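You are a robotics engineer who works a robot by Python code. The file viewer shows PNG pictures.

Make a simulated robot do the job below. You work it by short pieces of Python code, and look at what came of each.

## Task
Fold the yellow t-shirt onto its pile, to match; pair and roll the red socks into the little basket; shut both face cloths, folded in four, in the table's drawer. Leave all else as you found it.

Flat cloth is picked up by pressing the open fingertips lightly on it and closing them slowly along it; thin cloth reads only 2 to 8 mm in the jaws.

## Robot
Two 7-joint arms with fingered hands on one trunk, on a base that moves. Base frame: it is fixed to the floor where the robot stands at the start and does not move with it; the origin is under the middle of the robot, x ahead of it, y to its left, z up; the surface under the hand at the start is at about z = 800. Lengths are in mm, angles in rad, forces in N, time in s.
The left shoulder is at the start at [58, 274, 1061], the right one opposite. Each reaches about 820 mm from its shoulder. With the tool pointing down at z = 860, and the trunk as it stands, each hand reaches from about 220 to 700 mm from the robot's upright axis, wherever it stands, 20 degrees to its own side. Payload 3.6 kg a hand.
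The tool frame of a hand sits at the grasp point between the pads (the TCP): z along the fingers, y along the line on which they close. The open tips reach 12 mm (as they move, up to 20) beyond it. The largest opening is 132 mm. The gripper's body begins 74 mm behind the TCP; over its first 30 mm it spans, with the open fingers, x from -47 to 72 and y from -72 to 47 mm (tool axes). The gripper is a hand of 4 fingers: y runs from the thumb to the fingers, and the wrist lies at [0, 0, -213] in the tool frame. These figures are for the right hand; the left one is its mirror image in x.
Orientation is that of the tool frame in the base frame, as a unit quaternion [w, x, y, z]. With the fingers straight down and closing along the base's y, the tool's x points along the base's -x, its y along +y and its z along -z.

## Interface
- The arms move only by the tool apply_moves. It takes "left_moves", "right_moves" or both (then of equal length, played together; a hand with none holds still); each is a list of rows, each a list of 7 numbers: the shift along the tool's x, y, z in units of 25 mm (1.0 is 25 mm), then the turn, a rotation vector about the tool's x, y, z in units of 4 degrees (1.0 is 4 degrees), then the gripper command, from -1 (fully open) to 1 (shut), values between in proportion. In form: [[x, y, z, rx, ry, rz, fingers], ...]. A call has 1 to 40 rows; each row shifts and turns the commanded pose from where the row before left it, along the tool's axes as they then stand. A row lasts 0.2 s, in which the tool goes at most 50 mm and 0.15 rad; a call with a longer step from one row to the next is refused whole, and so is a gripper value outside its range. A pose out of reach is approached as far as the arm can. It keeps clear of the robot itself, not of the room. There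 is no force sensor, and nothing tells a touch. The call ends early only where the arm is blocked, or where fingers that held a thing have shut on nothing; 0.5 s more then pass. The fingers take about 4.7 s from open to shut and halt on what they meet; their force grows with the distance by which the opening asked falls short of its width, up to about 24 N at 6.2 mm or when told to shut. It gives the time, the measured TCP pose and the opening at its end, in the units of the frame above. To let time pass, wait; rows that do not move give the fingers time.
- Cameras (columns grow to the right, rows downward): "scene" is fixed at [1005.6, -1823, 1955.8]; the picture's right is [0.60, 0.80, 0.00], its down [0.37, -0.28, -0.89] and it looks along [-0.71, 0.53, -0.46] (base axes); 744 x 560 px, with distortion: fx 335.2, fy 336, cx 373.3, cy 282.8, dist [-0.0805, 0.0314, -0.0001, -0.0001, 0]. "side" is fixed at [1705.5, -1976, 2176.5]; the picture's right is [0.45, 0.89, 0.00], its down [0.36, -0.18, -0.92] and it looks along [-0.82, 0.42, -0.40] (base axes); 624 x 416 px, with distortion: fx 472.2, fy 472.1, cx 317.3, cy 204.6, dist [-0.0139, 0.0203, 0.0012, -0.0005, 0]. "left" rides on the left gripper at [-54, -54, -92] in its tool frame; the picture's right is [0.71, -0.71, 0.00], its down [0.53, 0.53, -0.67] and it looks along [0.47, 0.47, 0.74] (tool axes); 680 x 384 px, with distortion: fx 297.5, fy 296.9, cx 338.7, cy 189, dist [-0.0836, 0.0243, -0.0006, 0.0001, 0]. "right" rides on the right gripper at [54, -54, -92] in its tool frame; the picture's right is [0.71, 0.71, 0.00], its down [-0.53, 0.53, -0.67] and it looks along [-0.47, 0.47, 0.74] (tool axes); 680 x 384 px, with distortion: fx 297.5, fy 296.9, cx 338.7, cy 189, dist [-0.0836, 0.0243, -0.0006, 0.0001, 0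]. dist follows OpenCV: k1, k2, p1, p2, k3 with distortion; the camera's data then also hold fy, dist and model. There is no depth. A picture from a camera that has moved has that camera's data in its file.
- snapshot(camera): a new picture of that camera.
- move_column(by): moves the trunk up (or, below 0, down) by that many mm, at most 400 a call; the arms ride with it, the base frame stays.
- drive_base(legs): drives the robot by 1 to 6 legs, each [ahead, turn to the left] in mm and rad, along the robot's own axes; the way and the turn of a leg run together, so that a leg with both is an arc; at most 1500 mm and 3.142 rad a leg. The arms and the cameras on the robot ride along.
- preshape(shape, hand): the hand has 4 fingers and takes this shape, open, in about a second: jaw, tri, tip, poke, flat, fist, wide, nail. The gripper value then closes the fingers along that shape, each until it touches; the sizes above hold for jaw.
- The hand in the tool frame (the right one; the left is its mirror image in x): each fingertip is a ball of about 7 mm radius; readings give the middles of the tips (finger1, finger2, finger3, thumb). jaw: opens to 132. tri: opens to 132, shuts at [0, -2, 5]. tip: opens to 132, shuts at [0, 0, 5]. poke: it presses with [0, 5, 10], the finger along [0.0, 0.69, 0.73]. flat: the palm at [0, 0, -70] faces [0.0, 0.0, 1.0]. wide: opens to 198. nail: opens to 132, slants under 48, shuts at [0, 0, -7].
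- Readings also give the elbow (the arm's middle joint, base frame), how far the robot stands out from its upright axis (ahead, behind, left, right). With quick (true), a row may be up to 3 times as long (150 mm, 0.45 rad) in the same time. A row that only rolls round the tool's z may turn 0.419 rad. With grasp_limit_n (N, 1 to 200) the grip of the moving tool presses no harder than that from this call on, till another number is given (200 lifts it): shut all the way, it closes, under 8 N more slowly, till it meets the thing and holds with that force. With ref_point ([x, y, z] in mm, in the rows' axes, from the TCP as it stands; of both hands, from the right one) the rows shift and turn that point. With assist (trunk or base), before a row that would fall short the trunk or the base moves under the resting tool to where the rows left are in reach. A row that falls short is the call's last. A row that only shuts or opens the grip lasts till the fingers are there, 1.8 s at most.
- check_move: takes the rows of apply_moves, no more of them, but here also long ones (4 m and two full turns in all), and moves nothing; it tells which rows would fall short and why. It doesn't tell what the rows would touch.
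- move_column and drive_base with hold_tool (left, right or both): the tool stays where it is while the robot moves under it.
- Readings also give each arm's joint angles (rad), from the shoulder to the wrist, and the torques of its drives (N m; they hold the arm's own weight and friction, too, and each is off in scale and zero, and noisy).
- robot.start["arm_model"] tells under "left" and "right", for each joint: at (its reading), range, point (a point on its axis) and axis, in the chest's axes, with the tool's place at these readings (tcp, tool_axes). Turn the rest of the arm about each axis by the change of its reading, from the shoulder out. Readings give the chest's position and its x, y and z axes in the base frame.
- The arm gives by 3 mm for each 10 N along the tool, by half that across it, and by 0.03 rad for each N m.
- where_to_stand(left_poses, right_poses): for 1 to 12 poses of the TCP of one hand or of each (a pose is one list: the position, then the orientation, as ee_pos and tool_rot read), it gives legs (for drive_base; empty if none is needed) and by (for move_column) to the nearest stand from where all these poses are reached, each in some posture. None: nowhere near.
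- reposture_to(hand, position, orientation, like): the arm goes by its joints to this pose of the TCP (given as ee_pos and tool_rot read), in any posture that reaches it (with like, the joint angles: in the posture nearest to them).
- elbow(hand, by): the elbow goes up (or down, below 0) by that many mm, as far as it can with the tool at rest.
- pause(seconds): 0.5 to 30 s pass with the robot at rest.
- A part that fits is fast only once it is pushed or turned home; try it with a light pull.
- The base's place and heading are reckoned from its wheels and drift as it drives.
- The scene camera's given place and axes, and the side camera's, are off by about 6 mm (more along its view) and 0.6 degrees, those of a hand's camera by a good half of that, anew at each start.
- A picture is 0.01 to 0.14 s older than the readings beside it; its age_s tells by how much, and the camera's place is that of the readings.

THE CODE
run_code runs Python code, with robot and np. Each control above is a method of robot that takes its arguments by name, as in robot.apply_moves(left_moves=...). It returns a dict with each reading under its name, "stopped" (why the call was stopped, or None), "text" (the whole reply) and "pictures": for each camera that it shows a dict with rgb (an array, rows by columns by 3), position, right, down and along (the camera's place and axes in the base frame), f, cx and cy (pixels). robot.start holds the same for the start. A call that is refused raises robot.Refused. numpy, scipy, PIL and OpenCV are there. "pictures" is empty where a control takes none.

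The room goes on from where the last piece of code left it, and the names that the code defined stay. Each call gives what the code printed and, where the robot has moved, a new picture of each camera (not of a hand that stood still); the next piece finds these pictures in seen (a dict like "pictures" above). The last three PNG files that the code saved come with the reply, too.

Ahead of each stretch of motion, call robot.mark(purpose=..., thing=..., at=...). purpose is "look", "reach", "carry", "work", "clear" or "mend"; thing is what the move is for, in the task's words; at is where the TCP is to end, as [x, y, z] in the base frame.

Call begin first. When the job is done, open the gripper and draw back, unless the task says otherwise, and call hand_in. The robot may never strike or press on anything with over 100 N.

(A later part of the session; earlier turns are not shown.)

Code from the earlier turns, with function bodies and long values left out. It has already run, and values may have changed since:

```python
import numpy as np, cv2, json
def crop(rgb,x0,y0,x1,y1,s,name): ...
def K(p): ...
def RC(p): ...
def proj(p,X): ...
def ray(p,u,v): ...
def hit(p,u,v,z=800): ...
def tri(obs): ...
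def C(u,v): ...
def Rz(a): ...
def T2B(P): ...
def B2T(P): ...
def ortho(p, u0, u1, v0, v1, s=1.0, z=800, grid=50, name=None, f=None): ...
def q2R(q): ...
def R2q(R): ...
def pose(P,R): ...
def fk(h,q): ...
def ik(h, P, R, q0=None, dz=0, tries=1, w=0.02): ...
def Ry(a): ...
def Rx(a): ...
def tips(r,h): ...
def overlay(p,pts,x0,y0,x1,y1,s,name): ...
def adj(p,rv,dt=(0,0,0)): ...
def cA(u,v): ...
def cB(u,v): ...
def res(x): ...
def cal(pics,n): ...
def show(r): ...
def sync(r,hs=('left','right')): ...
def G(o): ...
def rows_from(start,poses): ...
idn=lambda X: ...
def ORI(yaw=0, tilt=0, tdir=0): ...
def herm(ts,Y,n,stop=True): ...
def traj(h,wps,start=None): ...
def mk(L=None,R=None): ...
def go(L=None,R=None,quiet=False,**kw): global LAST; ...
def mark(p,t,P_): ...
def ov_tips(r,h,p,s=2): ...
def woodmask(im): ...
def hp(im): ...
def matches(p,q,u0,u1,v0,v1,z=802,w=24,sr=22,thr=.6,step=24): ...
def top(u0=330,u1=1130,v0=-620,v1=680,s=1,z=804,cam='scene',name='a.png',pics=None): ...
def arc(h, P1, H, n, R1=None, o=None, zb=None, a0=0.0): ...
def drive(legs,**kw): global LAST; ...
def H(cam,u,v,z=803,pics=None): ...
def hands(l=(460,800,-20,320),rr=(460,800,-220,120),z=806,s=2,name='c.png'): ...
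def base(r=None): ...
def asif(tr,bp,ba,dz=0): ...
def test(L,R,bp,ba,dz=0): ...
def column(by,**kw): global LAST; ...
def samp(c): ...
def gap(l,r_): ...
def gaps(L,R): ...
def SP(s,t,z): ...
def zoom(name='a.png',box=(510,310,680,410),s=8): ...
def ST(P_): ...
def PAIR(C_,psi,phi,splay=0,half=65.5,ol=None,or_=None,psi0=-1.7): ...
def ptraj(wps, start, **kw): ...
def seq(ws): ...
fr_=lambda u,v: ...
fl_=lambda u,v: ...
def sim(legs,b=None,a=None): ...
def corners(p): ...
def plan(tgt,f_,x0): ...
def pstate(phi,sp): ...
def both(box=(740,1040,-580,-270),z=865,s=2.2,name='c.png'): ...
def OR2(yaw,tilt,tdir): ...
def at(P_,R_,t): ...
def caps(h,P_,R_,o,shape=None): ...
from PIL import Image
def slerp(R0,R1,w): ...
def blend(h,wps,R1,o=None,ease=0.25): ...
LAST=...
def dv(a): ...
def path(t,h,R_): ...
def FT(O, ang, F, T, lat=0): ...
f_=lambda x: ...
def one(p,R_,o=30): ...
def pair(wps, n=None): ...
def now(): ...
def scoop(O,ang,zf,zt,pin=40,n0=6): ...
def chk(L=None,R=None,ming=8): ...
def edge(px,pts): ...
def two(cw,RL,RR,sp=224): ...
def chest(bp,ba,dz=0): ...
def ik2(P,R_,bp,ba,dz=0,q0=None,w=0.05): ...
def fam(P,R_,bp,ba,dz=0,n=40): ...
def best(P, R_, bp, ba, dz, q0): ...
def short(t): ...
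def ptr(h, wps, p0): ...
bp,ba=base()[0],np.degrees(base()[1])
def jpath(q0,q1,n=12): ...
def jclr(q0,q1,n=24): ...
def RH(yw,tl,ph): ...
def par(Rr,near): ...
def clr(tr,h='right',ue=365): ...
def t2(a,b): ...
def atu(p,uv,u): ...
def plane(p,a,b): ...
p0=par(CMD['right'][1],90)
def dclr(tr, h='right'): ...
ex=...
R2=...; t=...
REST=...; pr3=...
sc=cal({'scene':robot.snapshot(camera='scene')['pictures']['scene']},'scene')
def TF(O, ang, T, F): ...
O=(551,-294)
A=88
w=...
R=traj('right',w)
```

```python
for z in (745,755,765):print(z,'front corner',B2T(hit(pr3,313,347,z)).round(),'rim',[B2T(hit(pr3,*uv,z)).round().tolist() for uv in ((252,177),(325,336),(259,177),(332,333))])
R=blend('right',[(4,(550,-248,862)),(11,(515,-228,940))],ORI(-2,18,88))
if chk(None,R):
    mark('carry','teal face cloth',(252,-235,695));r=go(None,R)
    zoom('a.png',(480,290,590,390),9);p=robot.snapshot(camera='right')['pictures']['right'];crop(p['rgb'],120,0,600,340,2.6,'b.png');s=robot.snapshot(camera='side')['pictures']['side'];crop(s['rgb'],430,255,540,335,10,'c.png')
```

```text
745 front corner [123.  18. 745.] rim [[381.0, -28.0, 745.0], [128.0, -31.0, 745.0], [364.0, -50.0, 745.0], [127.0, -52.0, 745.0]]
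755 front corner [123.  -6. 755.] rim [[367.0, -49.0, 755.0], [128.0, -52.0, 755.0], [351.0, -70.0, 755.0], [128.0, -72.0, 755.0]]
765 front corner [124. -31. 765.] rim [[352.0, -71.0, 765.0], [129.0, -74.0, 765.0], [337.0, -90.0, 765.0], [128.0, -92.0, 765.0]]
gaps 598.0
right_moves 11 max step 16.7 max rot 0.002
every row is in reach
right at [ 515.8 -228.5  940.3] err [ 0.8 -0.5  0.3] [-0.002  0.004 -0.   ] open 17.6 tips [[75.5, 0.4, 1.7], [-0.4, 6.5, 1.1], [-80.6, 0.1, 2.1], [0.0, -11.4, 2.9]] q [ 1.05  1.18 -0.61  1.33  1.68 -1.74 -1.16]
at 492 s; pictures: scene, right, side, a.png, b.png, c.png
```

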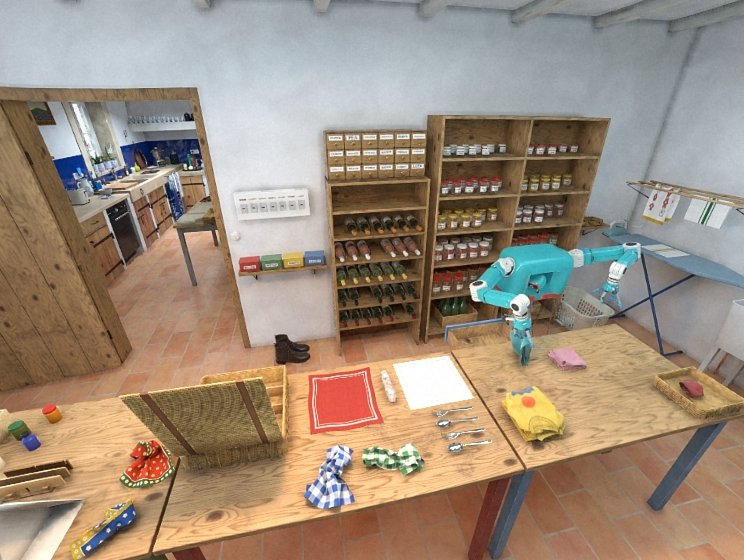

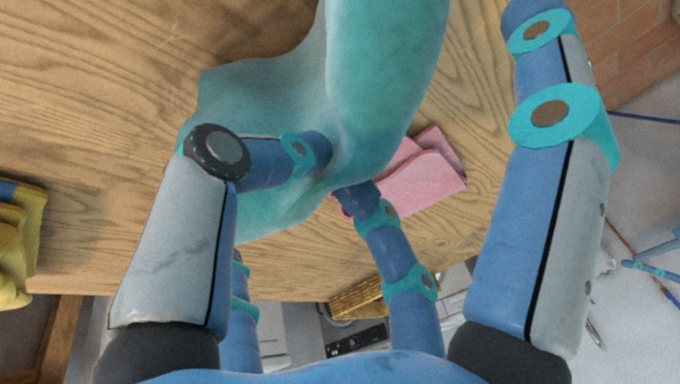

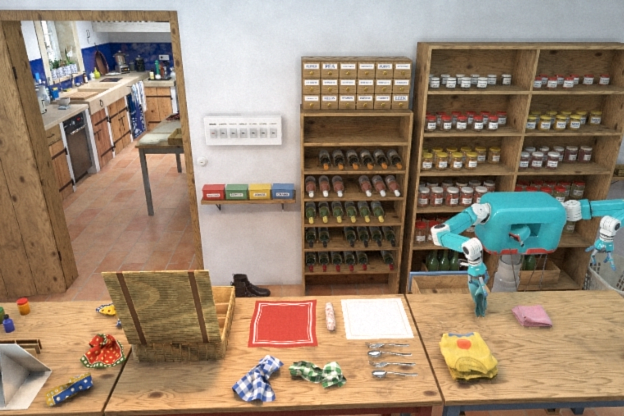

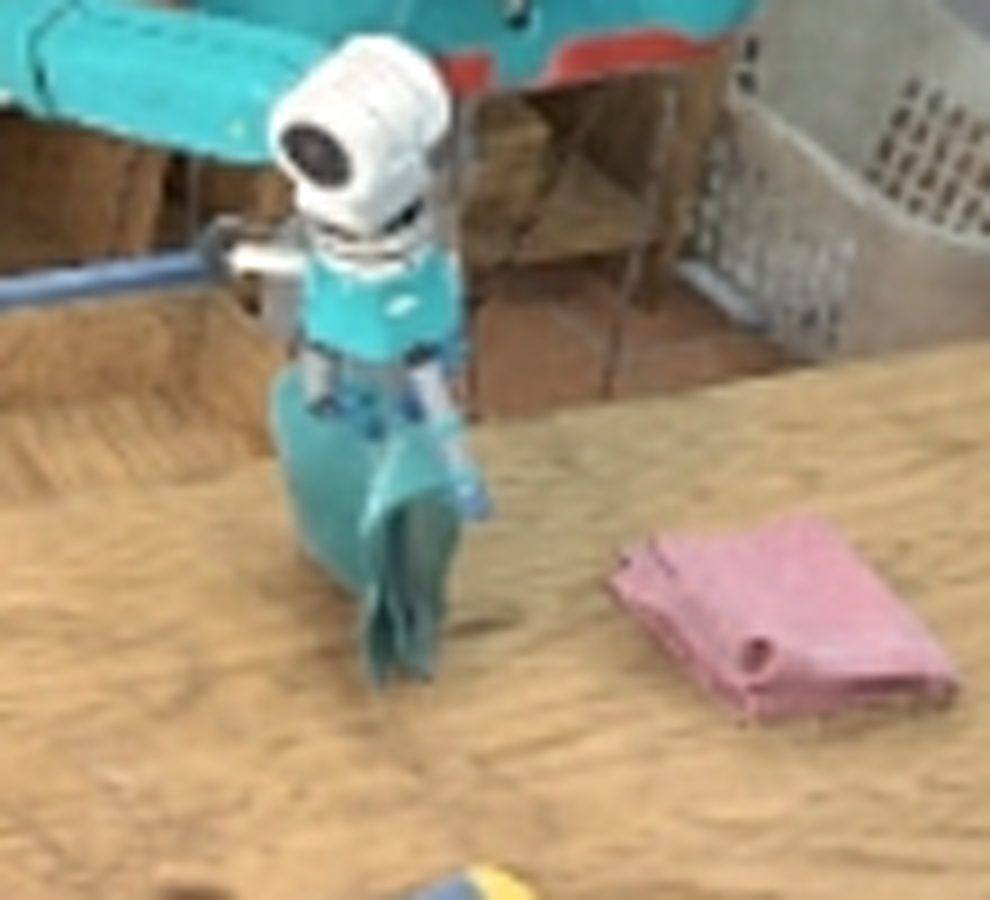

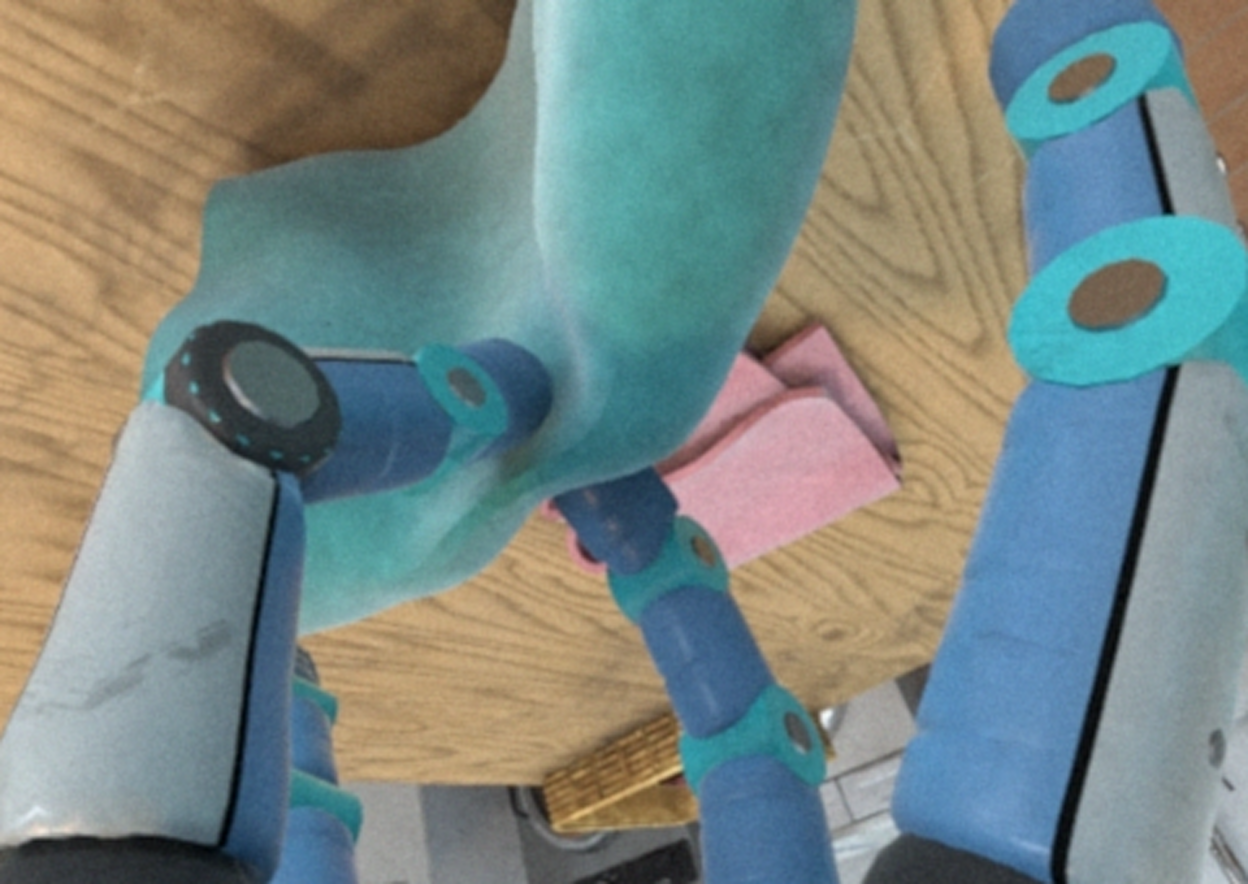

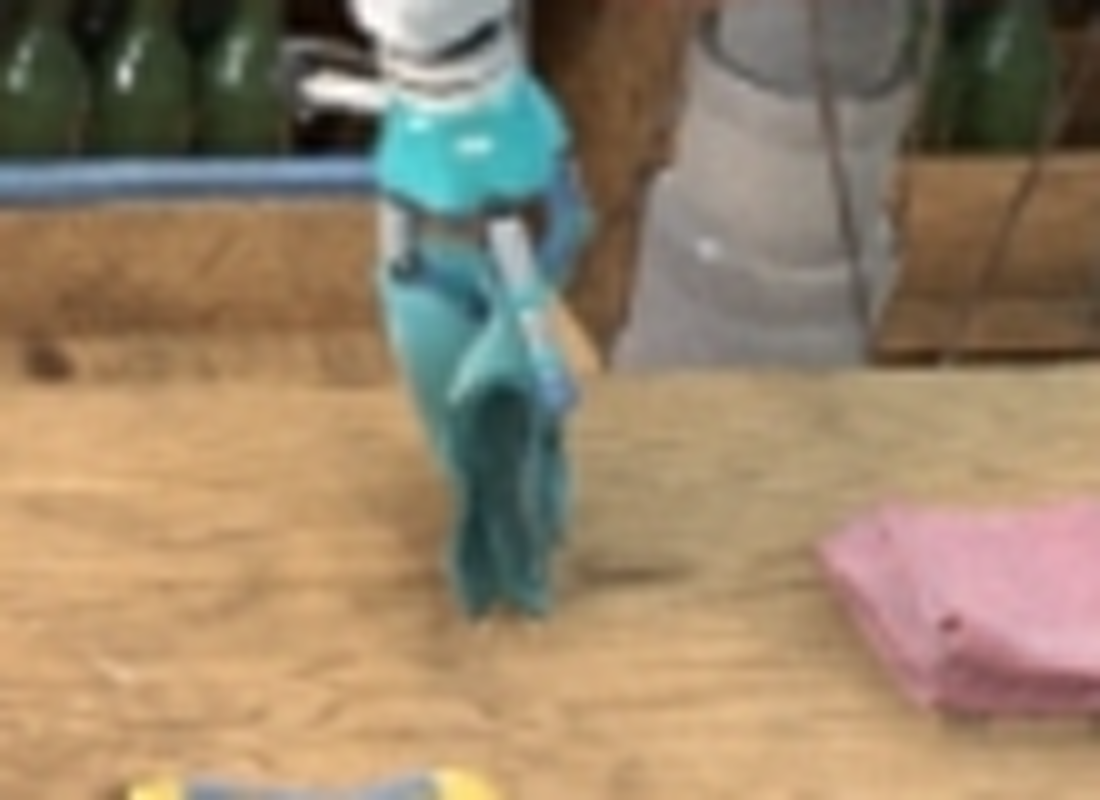

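```python
p0=(-2,18,88)
def lay_t(vs,tl):
    return [(7,(385,-215,958),(-1,22,89),0),(13,(262,vs-35,885),(0,tl,90),0),(18,(250,vs,812),(0,tl,90),0),(22,(250,vs-32,784),(0,tl,90),0),(27,(250,-200,735),(0,28,90),0),(32,(250,-212,698),(0,28,90),0)]
for vs,tl in ((-130,28),(-145,30),(-160,32),(-175,32)):
    R=ptr('right',lay_t(vs,tl),p0);print(vs,tl,short(test(None,R,bp,ba)),clr(R,ue=368).min())
```

```text
-130 28 OK 13
-145 30 OK 13
-160 32 OK 13
-175 32 OK 13
at 492 s; pictures: scene, side
```

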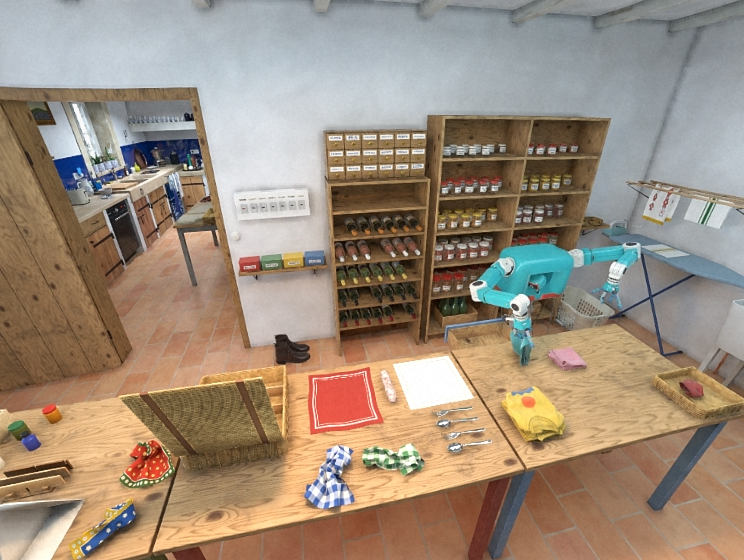

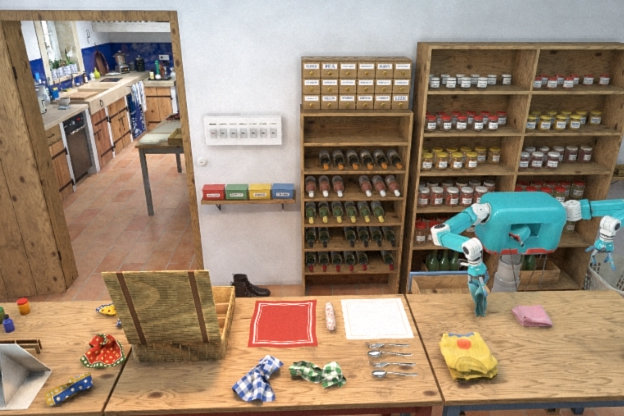

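```python
w=[(7,(395,-218,958),(-1,23,89),0),(13,(280,-185,938),(0,28,90),0),(20,(250,-130,822),(0,28,90),0),(25,(250,-165,782),(0,28,90),0),(30,(250,-200,735),(0,28,90),0),(35,(250,-212,698),(0,28,90),0)]
print(short(test(None,ptr('right',w,p0),bp,ba)))
R=ptr('right',w[:3],p0);print([(int(p[0]),int(p[2])) for p,_,_ in R])
if chk(None,R):
    r=go(None,R)
    zoom('a.png',(430,280,550,370),10);pr5=robot.snapshot(camera='right')['pictures']['right'];crop(pr5['rgb'],0,0,680,384,2,'b.png')
    Image.fromarray(np.hstack([ortho(pr3,100,480,-400,0,1.8,z=675),ortho(pr5,100,480,-400,0,1.8,z=675)])).save('c.png')
```

```text
OK
[(510, 940), (498, 943), (481, 947), (459, 950), (437, 954), (414, 957), (395, 958), (374, 957), (352, 955), (329, 952), (308, 948), (290, 943), (280, 938), (273, 927), (266, 909), (261, 886), (256, 863), (253, 842), (250, 827), (250, 822)]
gaps 523.0
right_moves 20 max step 25.9 max rot 0.016
every row is in reach
right at [ 250.3 -130.1  821.7] err [ 0.3 -0.1 -0.3] [0.004 0.002 0.004] open 17.4 tips [[75.5, 0.4, 1.7], [0.6, 8.1, 1.9], [-80.6, 0.1, 2.1], [0.7, -11.0, 2.8]] q [ 0.    1.7  -0.32  2.42  1.76 -0.88 -0.89]
at 497 s; pictures: scene, right, side, a.png, b.png, c.png
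```

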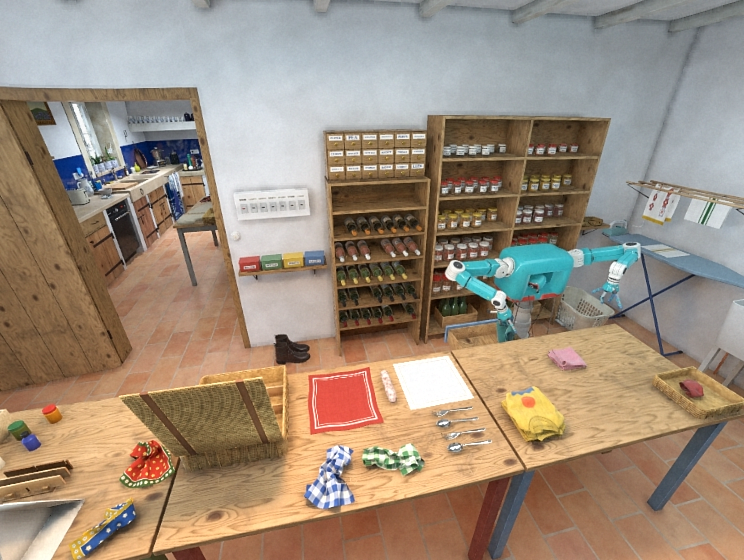

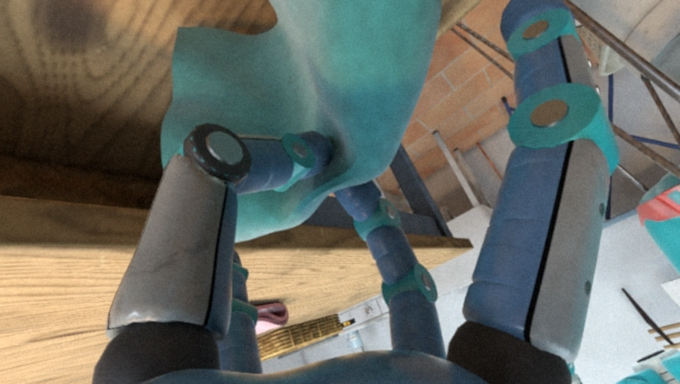

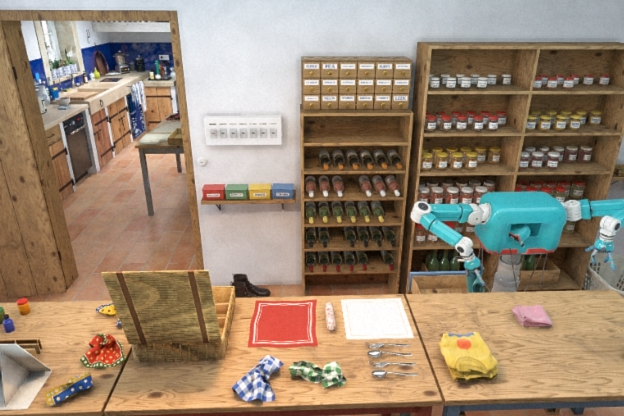

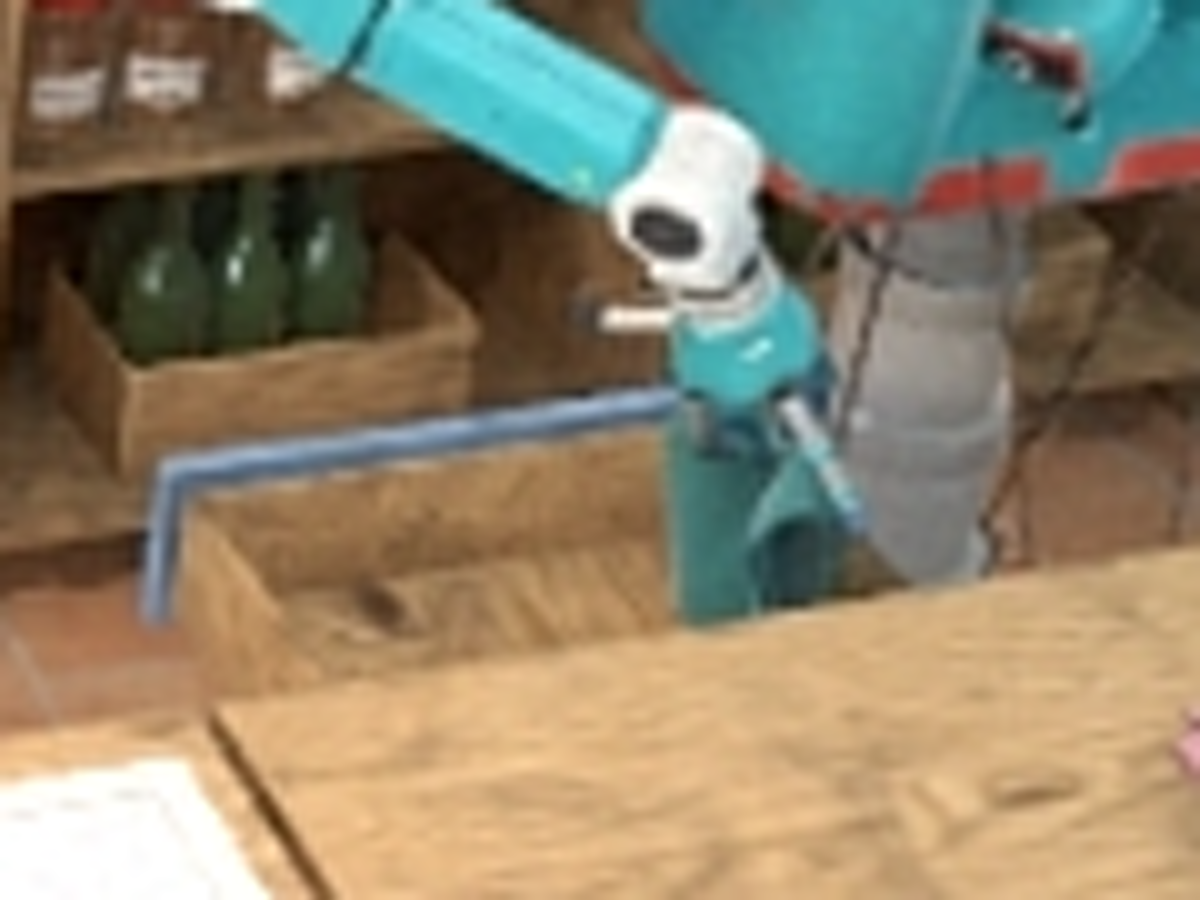

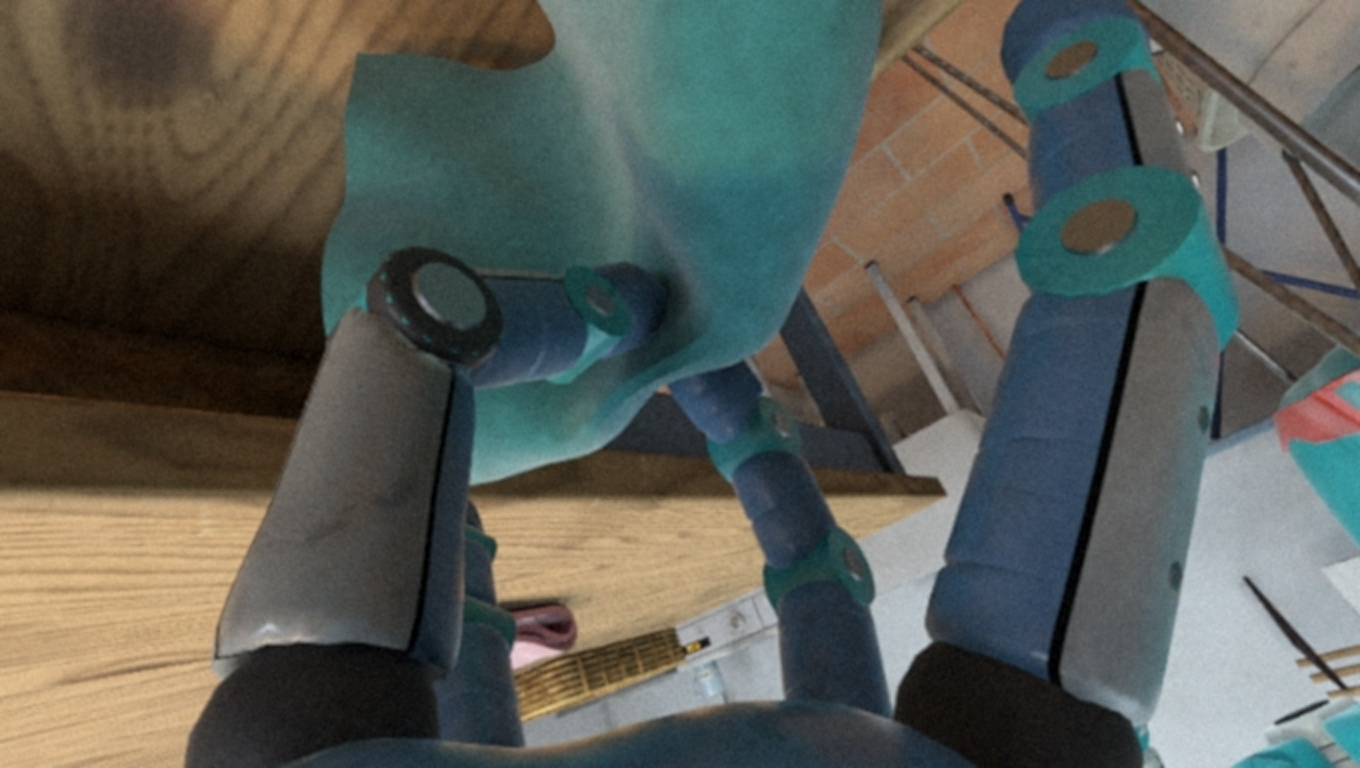

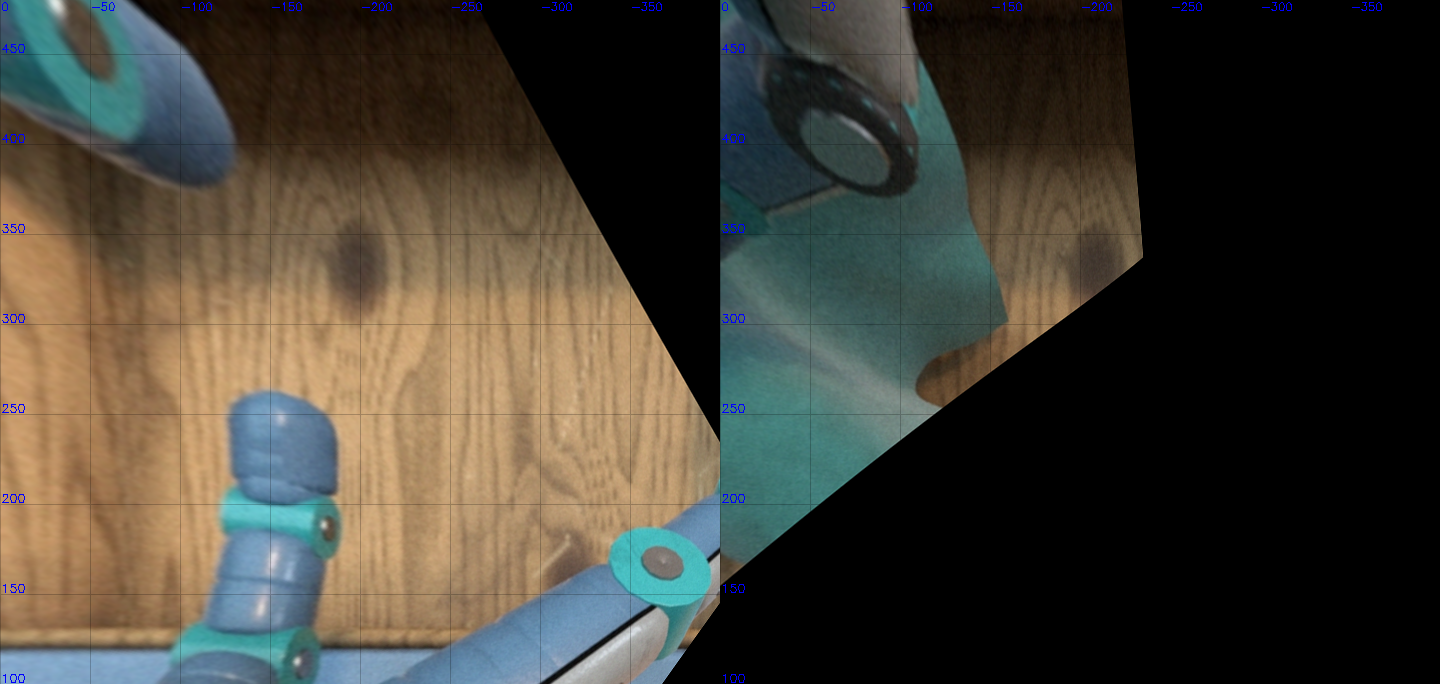

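```python
print('knot',t2((pr3,(350.5,116)),(pr5,(71,17))))
print(B2T(pr3['position']).round(),B2T(pr5['position']).round())
sc=cal({'scene':robot.snapshot(camera='scene')['pictures']['scene']},'scene');sd=cal({'side':robot.snapshot(camera='side')['pictures']['side']},'side')
for u in (133,143):
    print(u,'floor edge',atu(sc,(430+52,280+55.6),u),atu(sc,(430+29,280+59.5),u),'rim',atu(sc,(430+45,280+46.2),u),'front top',atu(sc,(430+45,280+43.8),u-10))
print('knot scene at z',[B2T(hit(sc,467.8,340.2,z)).round().tolist() for z in (675,682,690)],[B2T(hit(pr3,523,161,z)).round().tolist() for z in (675,690)])
crop(sd['rgb'],405,265,505,300,12,'a.png')
print('table edge',[B2T(hit(pr5,*uv,802)).round().tolist() for uv in ((20,244),(110,245),(300,247),(440,248))],[B2T(hit(pr3,*uv,802)).round().tolist() for uv in ((262,5),(233,112))])
```

```text
knot (array([ 321.6, -209.9,  687.1]), 0.6)
[ 132. -399.  917.] [ 197. -221.  878.]
133 floor edge [ 133.  -209.6  662.2] [ 133.  -370.4  660.5] rim [ 133.  -272.4  745.9] front top [ 123.  -268.8  756.6]
143 floor edge [ 143.  -216.5  670.6] [ 143.  -376.2  669. ] rim [ 143.  -278.9  753.8] front top [ 133.  -275.3  764.5]
knot scene at z [[170.0, -330.0, 675.0], [178.0, -335.0, 682.0], [187.0, -341.0, 690.0]] [[167.0, -315.0, 675.0], [164.0, -320.0, 690.0]]
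table edge [[359.0, -212.0, 802.0], [359.0, -179.0, 802.0], [358.0, -48.0, 802.0], [365.0, 293.0, 802.0]] [[367.0, -293.0, 802.0], [373.0, -172.0, 802.0]]
at 498 s; pictures: a.png
```

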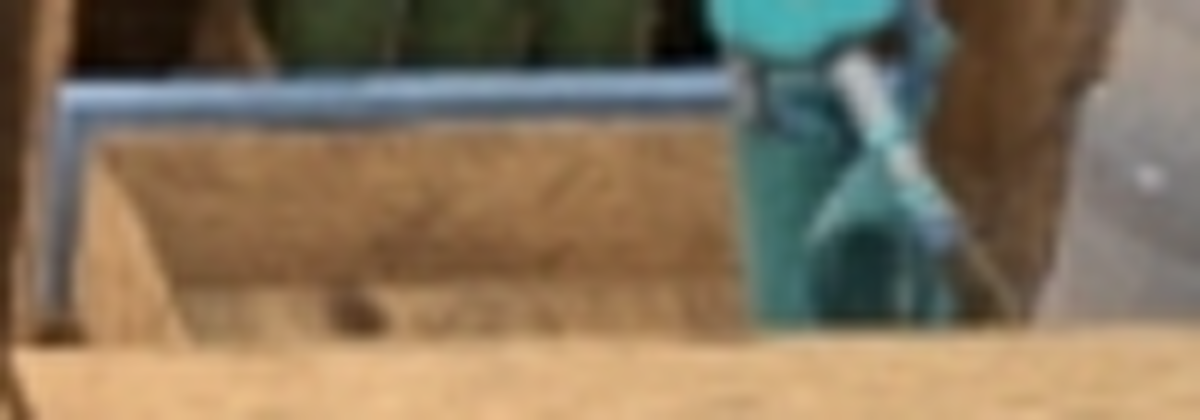

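```python
print('spare',atu(sc,(515.3,331.7),331),B2T(tips(LAST,'right')).round().tolist())
for uv in ((505,335),(505.5,340),(513.3,335),(512.5,339)):print(uv,atu(sc,uv,315))
for uv in ((497,325),(497.3,341)):print(uv,atu(sc,uv,185),atu(sc,uv,200))
for uv in ((179,27),(172,100),(162,140),(270,30),(275,0)):print(uv,[B2T(hit(pr5,*uv,z)).round().tolist() for z in (690,710,740,780)])
```

```text
spare [ 331.  -131.2  819.2] [[175.0, -129.0, 821.0], [250.0, -122.0, 824.0], [331.0, -129.0, 820.0], [250.0, -138.0, 814.0]]
(505, 335) [ 315.  -183.3  793.6]
(505.5, 340) [ 315.  -171.9  755.5]
(513.3, 335) [ 315.  -125.9  783.3]
(512.5, 339) [ 315.  -124.7  754. ]
(497, 325) [ 185.  -153.4  770.4] [ 200.  -164.7  782.5]
(497.3, 341) [ 185.  -126.1  642.4] [ 200.  -137.7  655.8]
(179, 27) [[294.0, -164.0, 690.0], [284.0, -170.0, 710.0], [268.0, -179.0, 740.0], [248.0, -192.0, 780.0]]
(172, 100) [[349.0, -144.0, 690.0], [333.0, -152.0, 710.0], [309.0, -165.0, 740.0], [276.0, -181.0, 780.0]]
(162, 140) [[393.0, -134.0, 690.0], [372.0, -143.0, 710.0], [341.0, -157.0, 740.0], [299.0, -176.0, 780.0]]
(270, 30) [[265.0, -117.0, 690.0], [257.0, -128.0, 710.0], [247.0, -145.0, 740.0], [232.0, -167.0, 780.0]]
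(275, 0) [[247.0, -127.0, 690.0], [242.0, -137.0, 710.0], [234.0, -152.0, 740.0], [223.0, -172.0, 780.0]]
at 498 s; pictures: none, as the robot has not moved
```

```python
R=ptr('right',[(3,(249,-140,802),(0,30,90),0),(8,(248,-185,778),(0,32,90),0),(13,(247,-216,742),(0,32,90),0),(19,(247,-224,703),(0,30,90),0)],(0,28,90))
if chk(None,R):
    mark('carry','teal face cloth',R[-1][0]);r=go(None,R)
    zoom('a.png',(430,280,550,370),10);pr6=robot.snapshot(camera='right')['pictures']['right'];crop(pr6['rgb'],0,0,680,384,2,'b.png');ortho(pr6,100,480,-400,0,2.5,z=680,name='c.png')
```

```text
gaps 526.0
right_moves 19 max step 11.3 max rot 0.013
every row is in reach
right at [ 247.  -224.1  703.1] err [ 0.  -0.1  0.1] [ 0.003  0.002 -0.001] open 17.4 tips [[75.5, 0.4, 1.7], [0.6, 8.1, 1.9], [-82.9, -0.1, 1.1], [0.7, -11.0, 2.8]] q [-0.18  1.52 -0.44  2.    1.84 -0.83 -1.46]
at 502 s; pictures: scene, right, side, a.png, b.png, c.png
```

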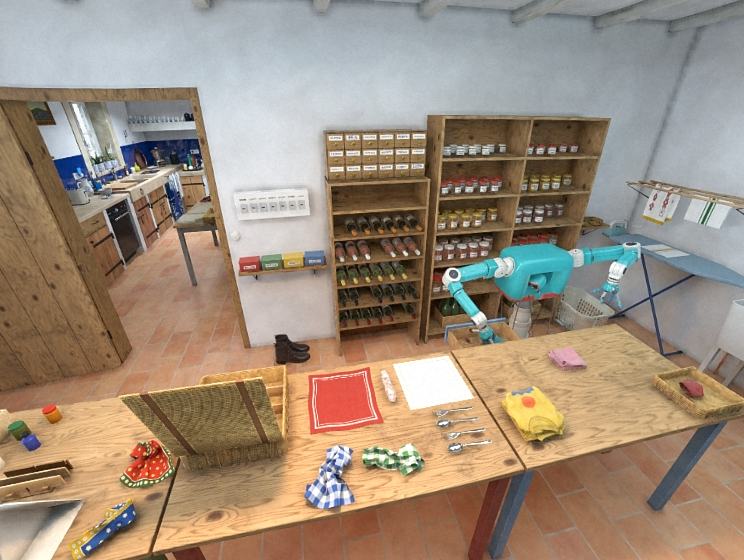

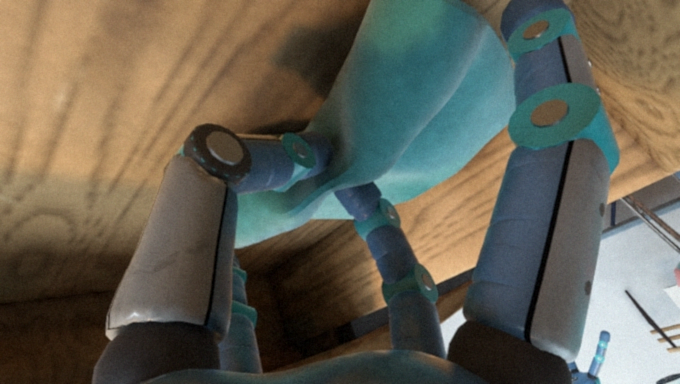

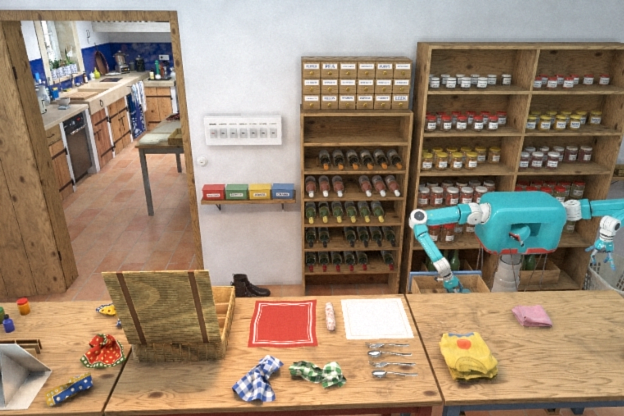

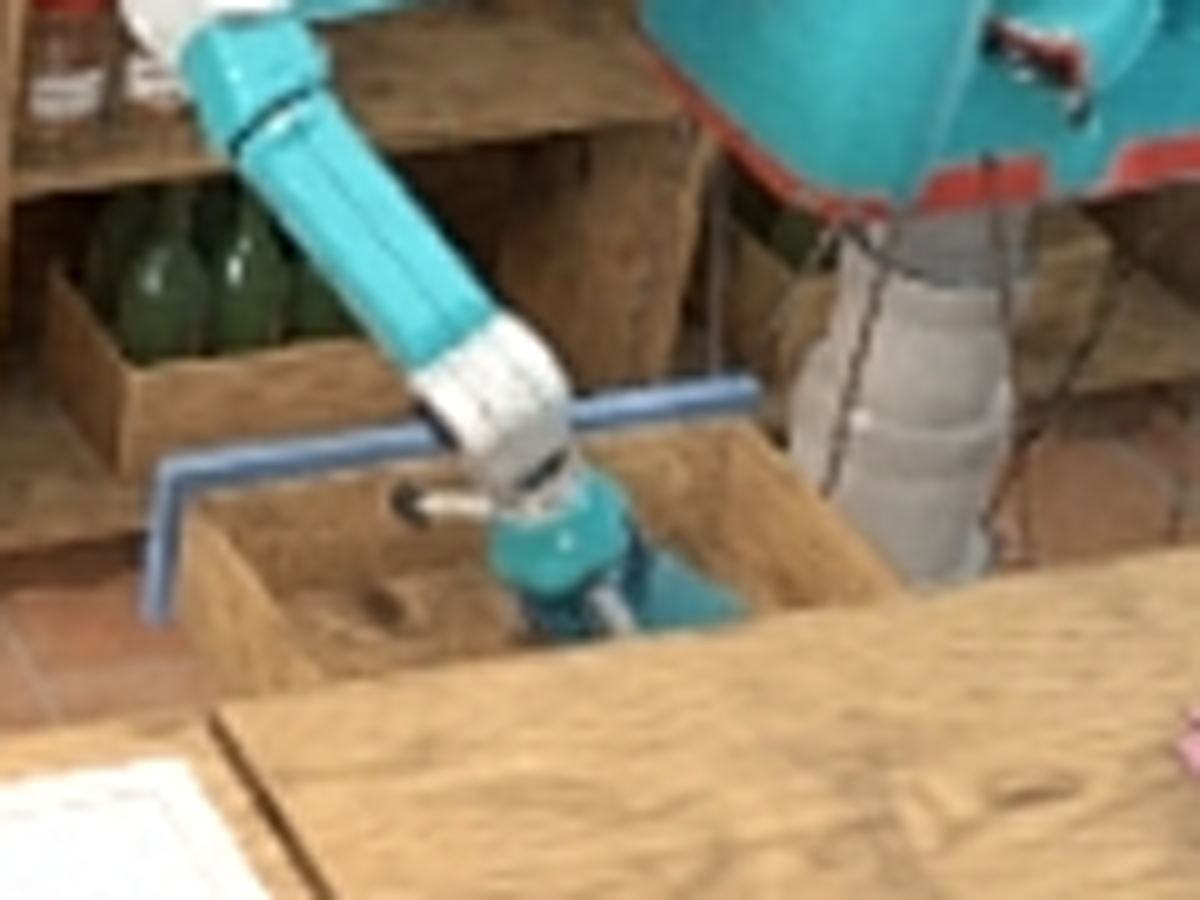

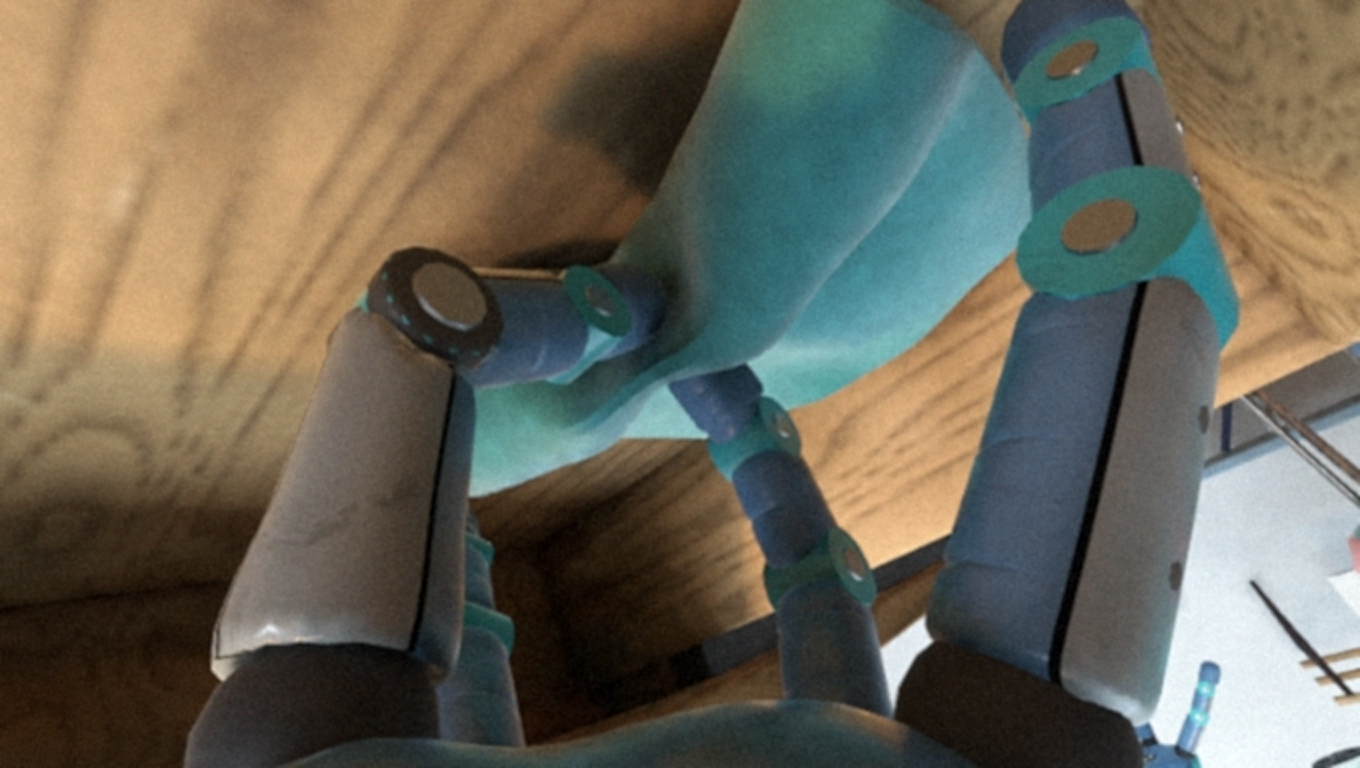

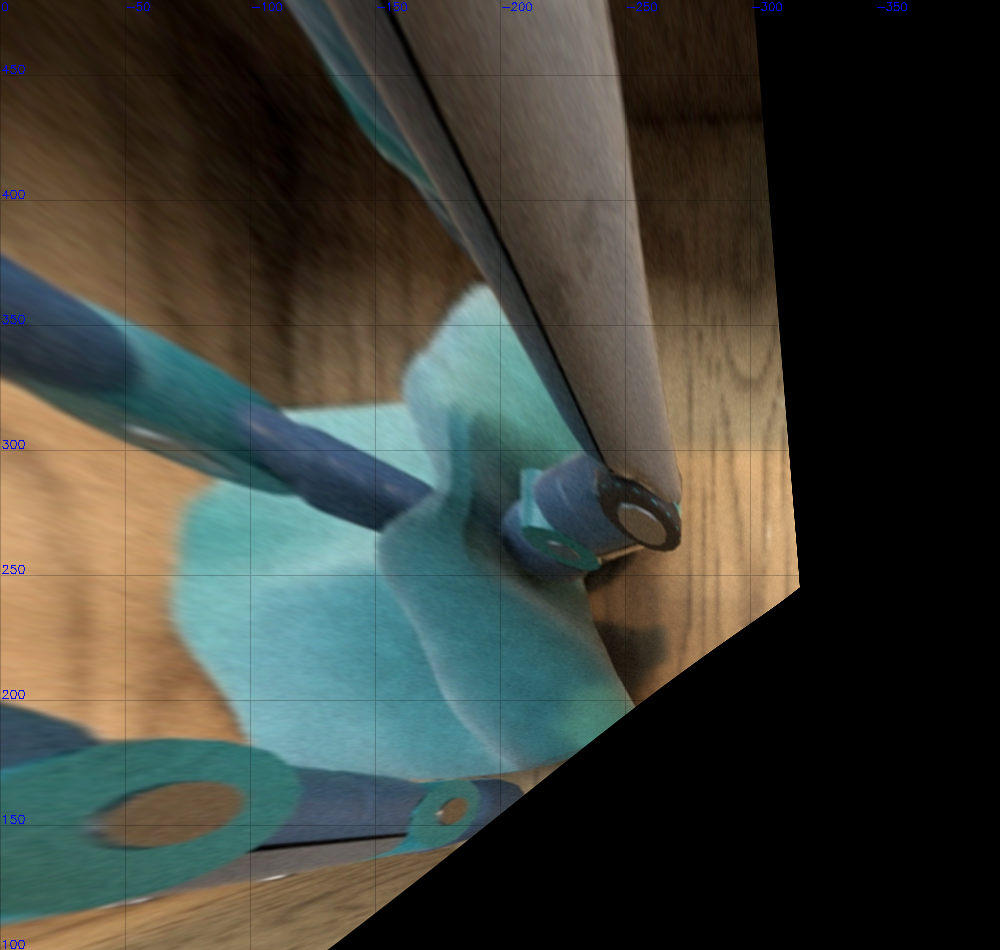

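```python
O=(247,-224)
w=[(3,*TF(O,90,(-16,688),(6,700))),(8,*TF(O,90,(-42,688),(2,702))),(11,(245,-250,735),ORI(0,15,90),36),(17,(243,-240,825),ORI(0,12,90),42)]
R=traj('right',w)
ex2=[(np.array(P,float),Ro,30) for P,Ro in (((330,-200,880),ORI(0,8,60)),((470,-60,900),ORI(0,0,0)),((590,55,870),ORI(0,10,270)),((590,55,820),ORI(0,12,270)))]
t=short(test(None,R+ex2,bp,ba));print(t,clr(R,ue=362).min())
if t=='OK' and chk(None,R):
    mark('clear','teal face cloth',R[-1][0]);r=go(None,R)
    zoom('a.png',(430,280,550,370),10);pr7=robot.snapshot(camera='right')['pictures']['right'];crop(pr7['rgb'],0,0,680,384,2,'b.png');ortho(pr7,100,480,-400,0,2.5,z=690,name='c.png')
```

```text
OK 13
gaps 611.0
right_moves 17 max step 20.0 max rot 0.049
every row is in reach
right at [ 243.2 -240.   825.1] err [0.2 0.  0.1] [ 0.    -0.003 -0.002] open 39.8 tips [[92.9, -0.1, -5.8], [-0.3, 26.2, 6.4], [-96.5, 0.2, -10.0], [-0.4, -26.7, 4.8]] q [-0.08  2.17 -0.47  2.36  1.94 -0.62 -1.16]
at 506 s; pictures: scene, right, side, a.png, b.png, c.png
```

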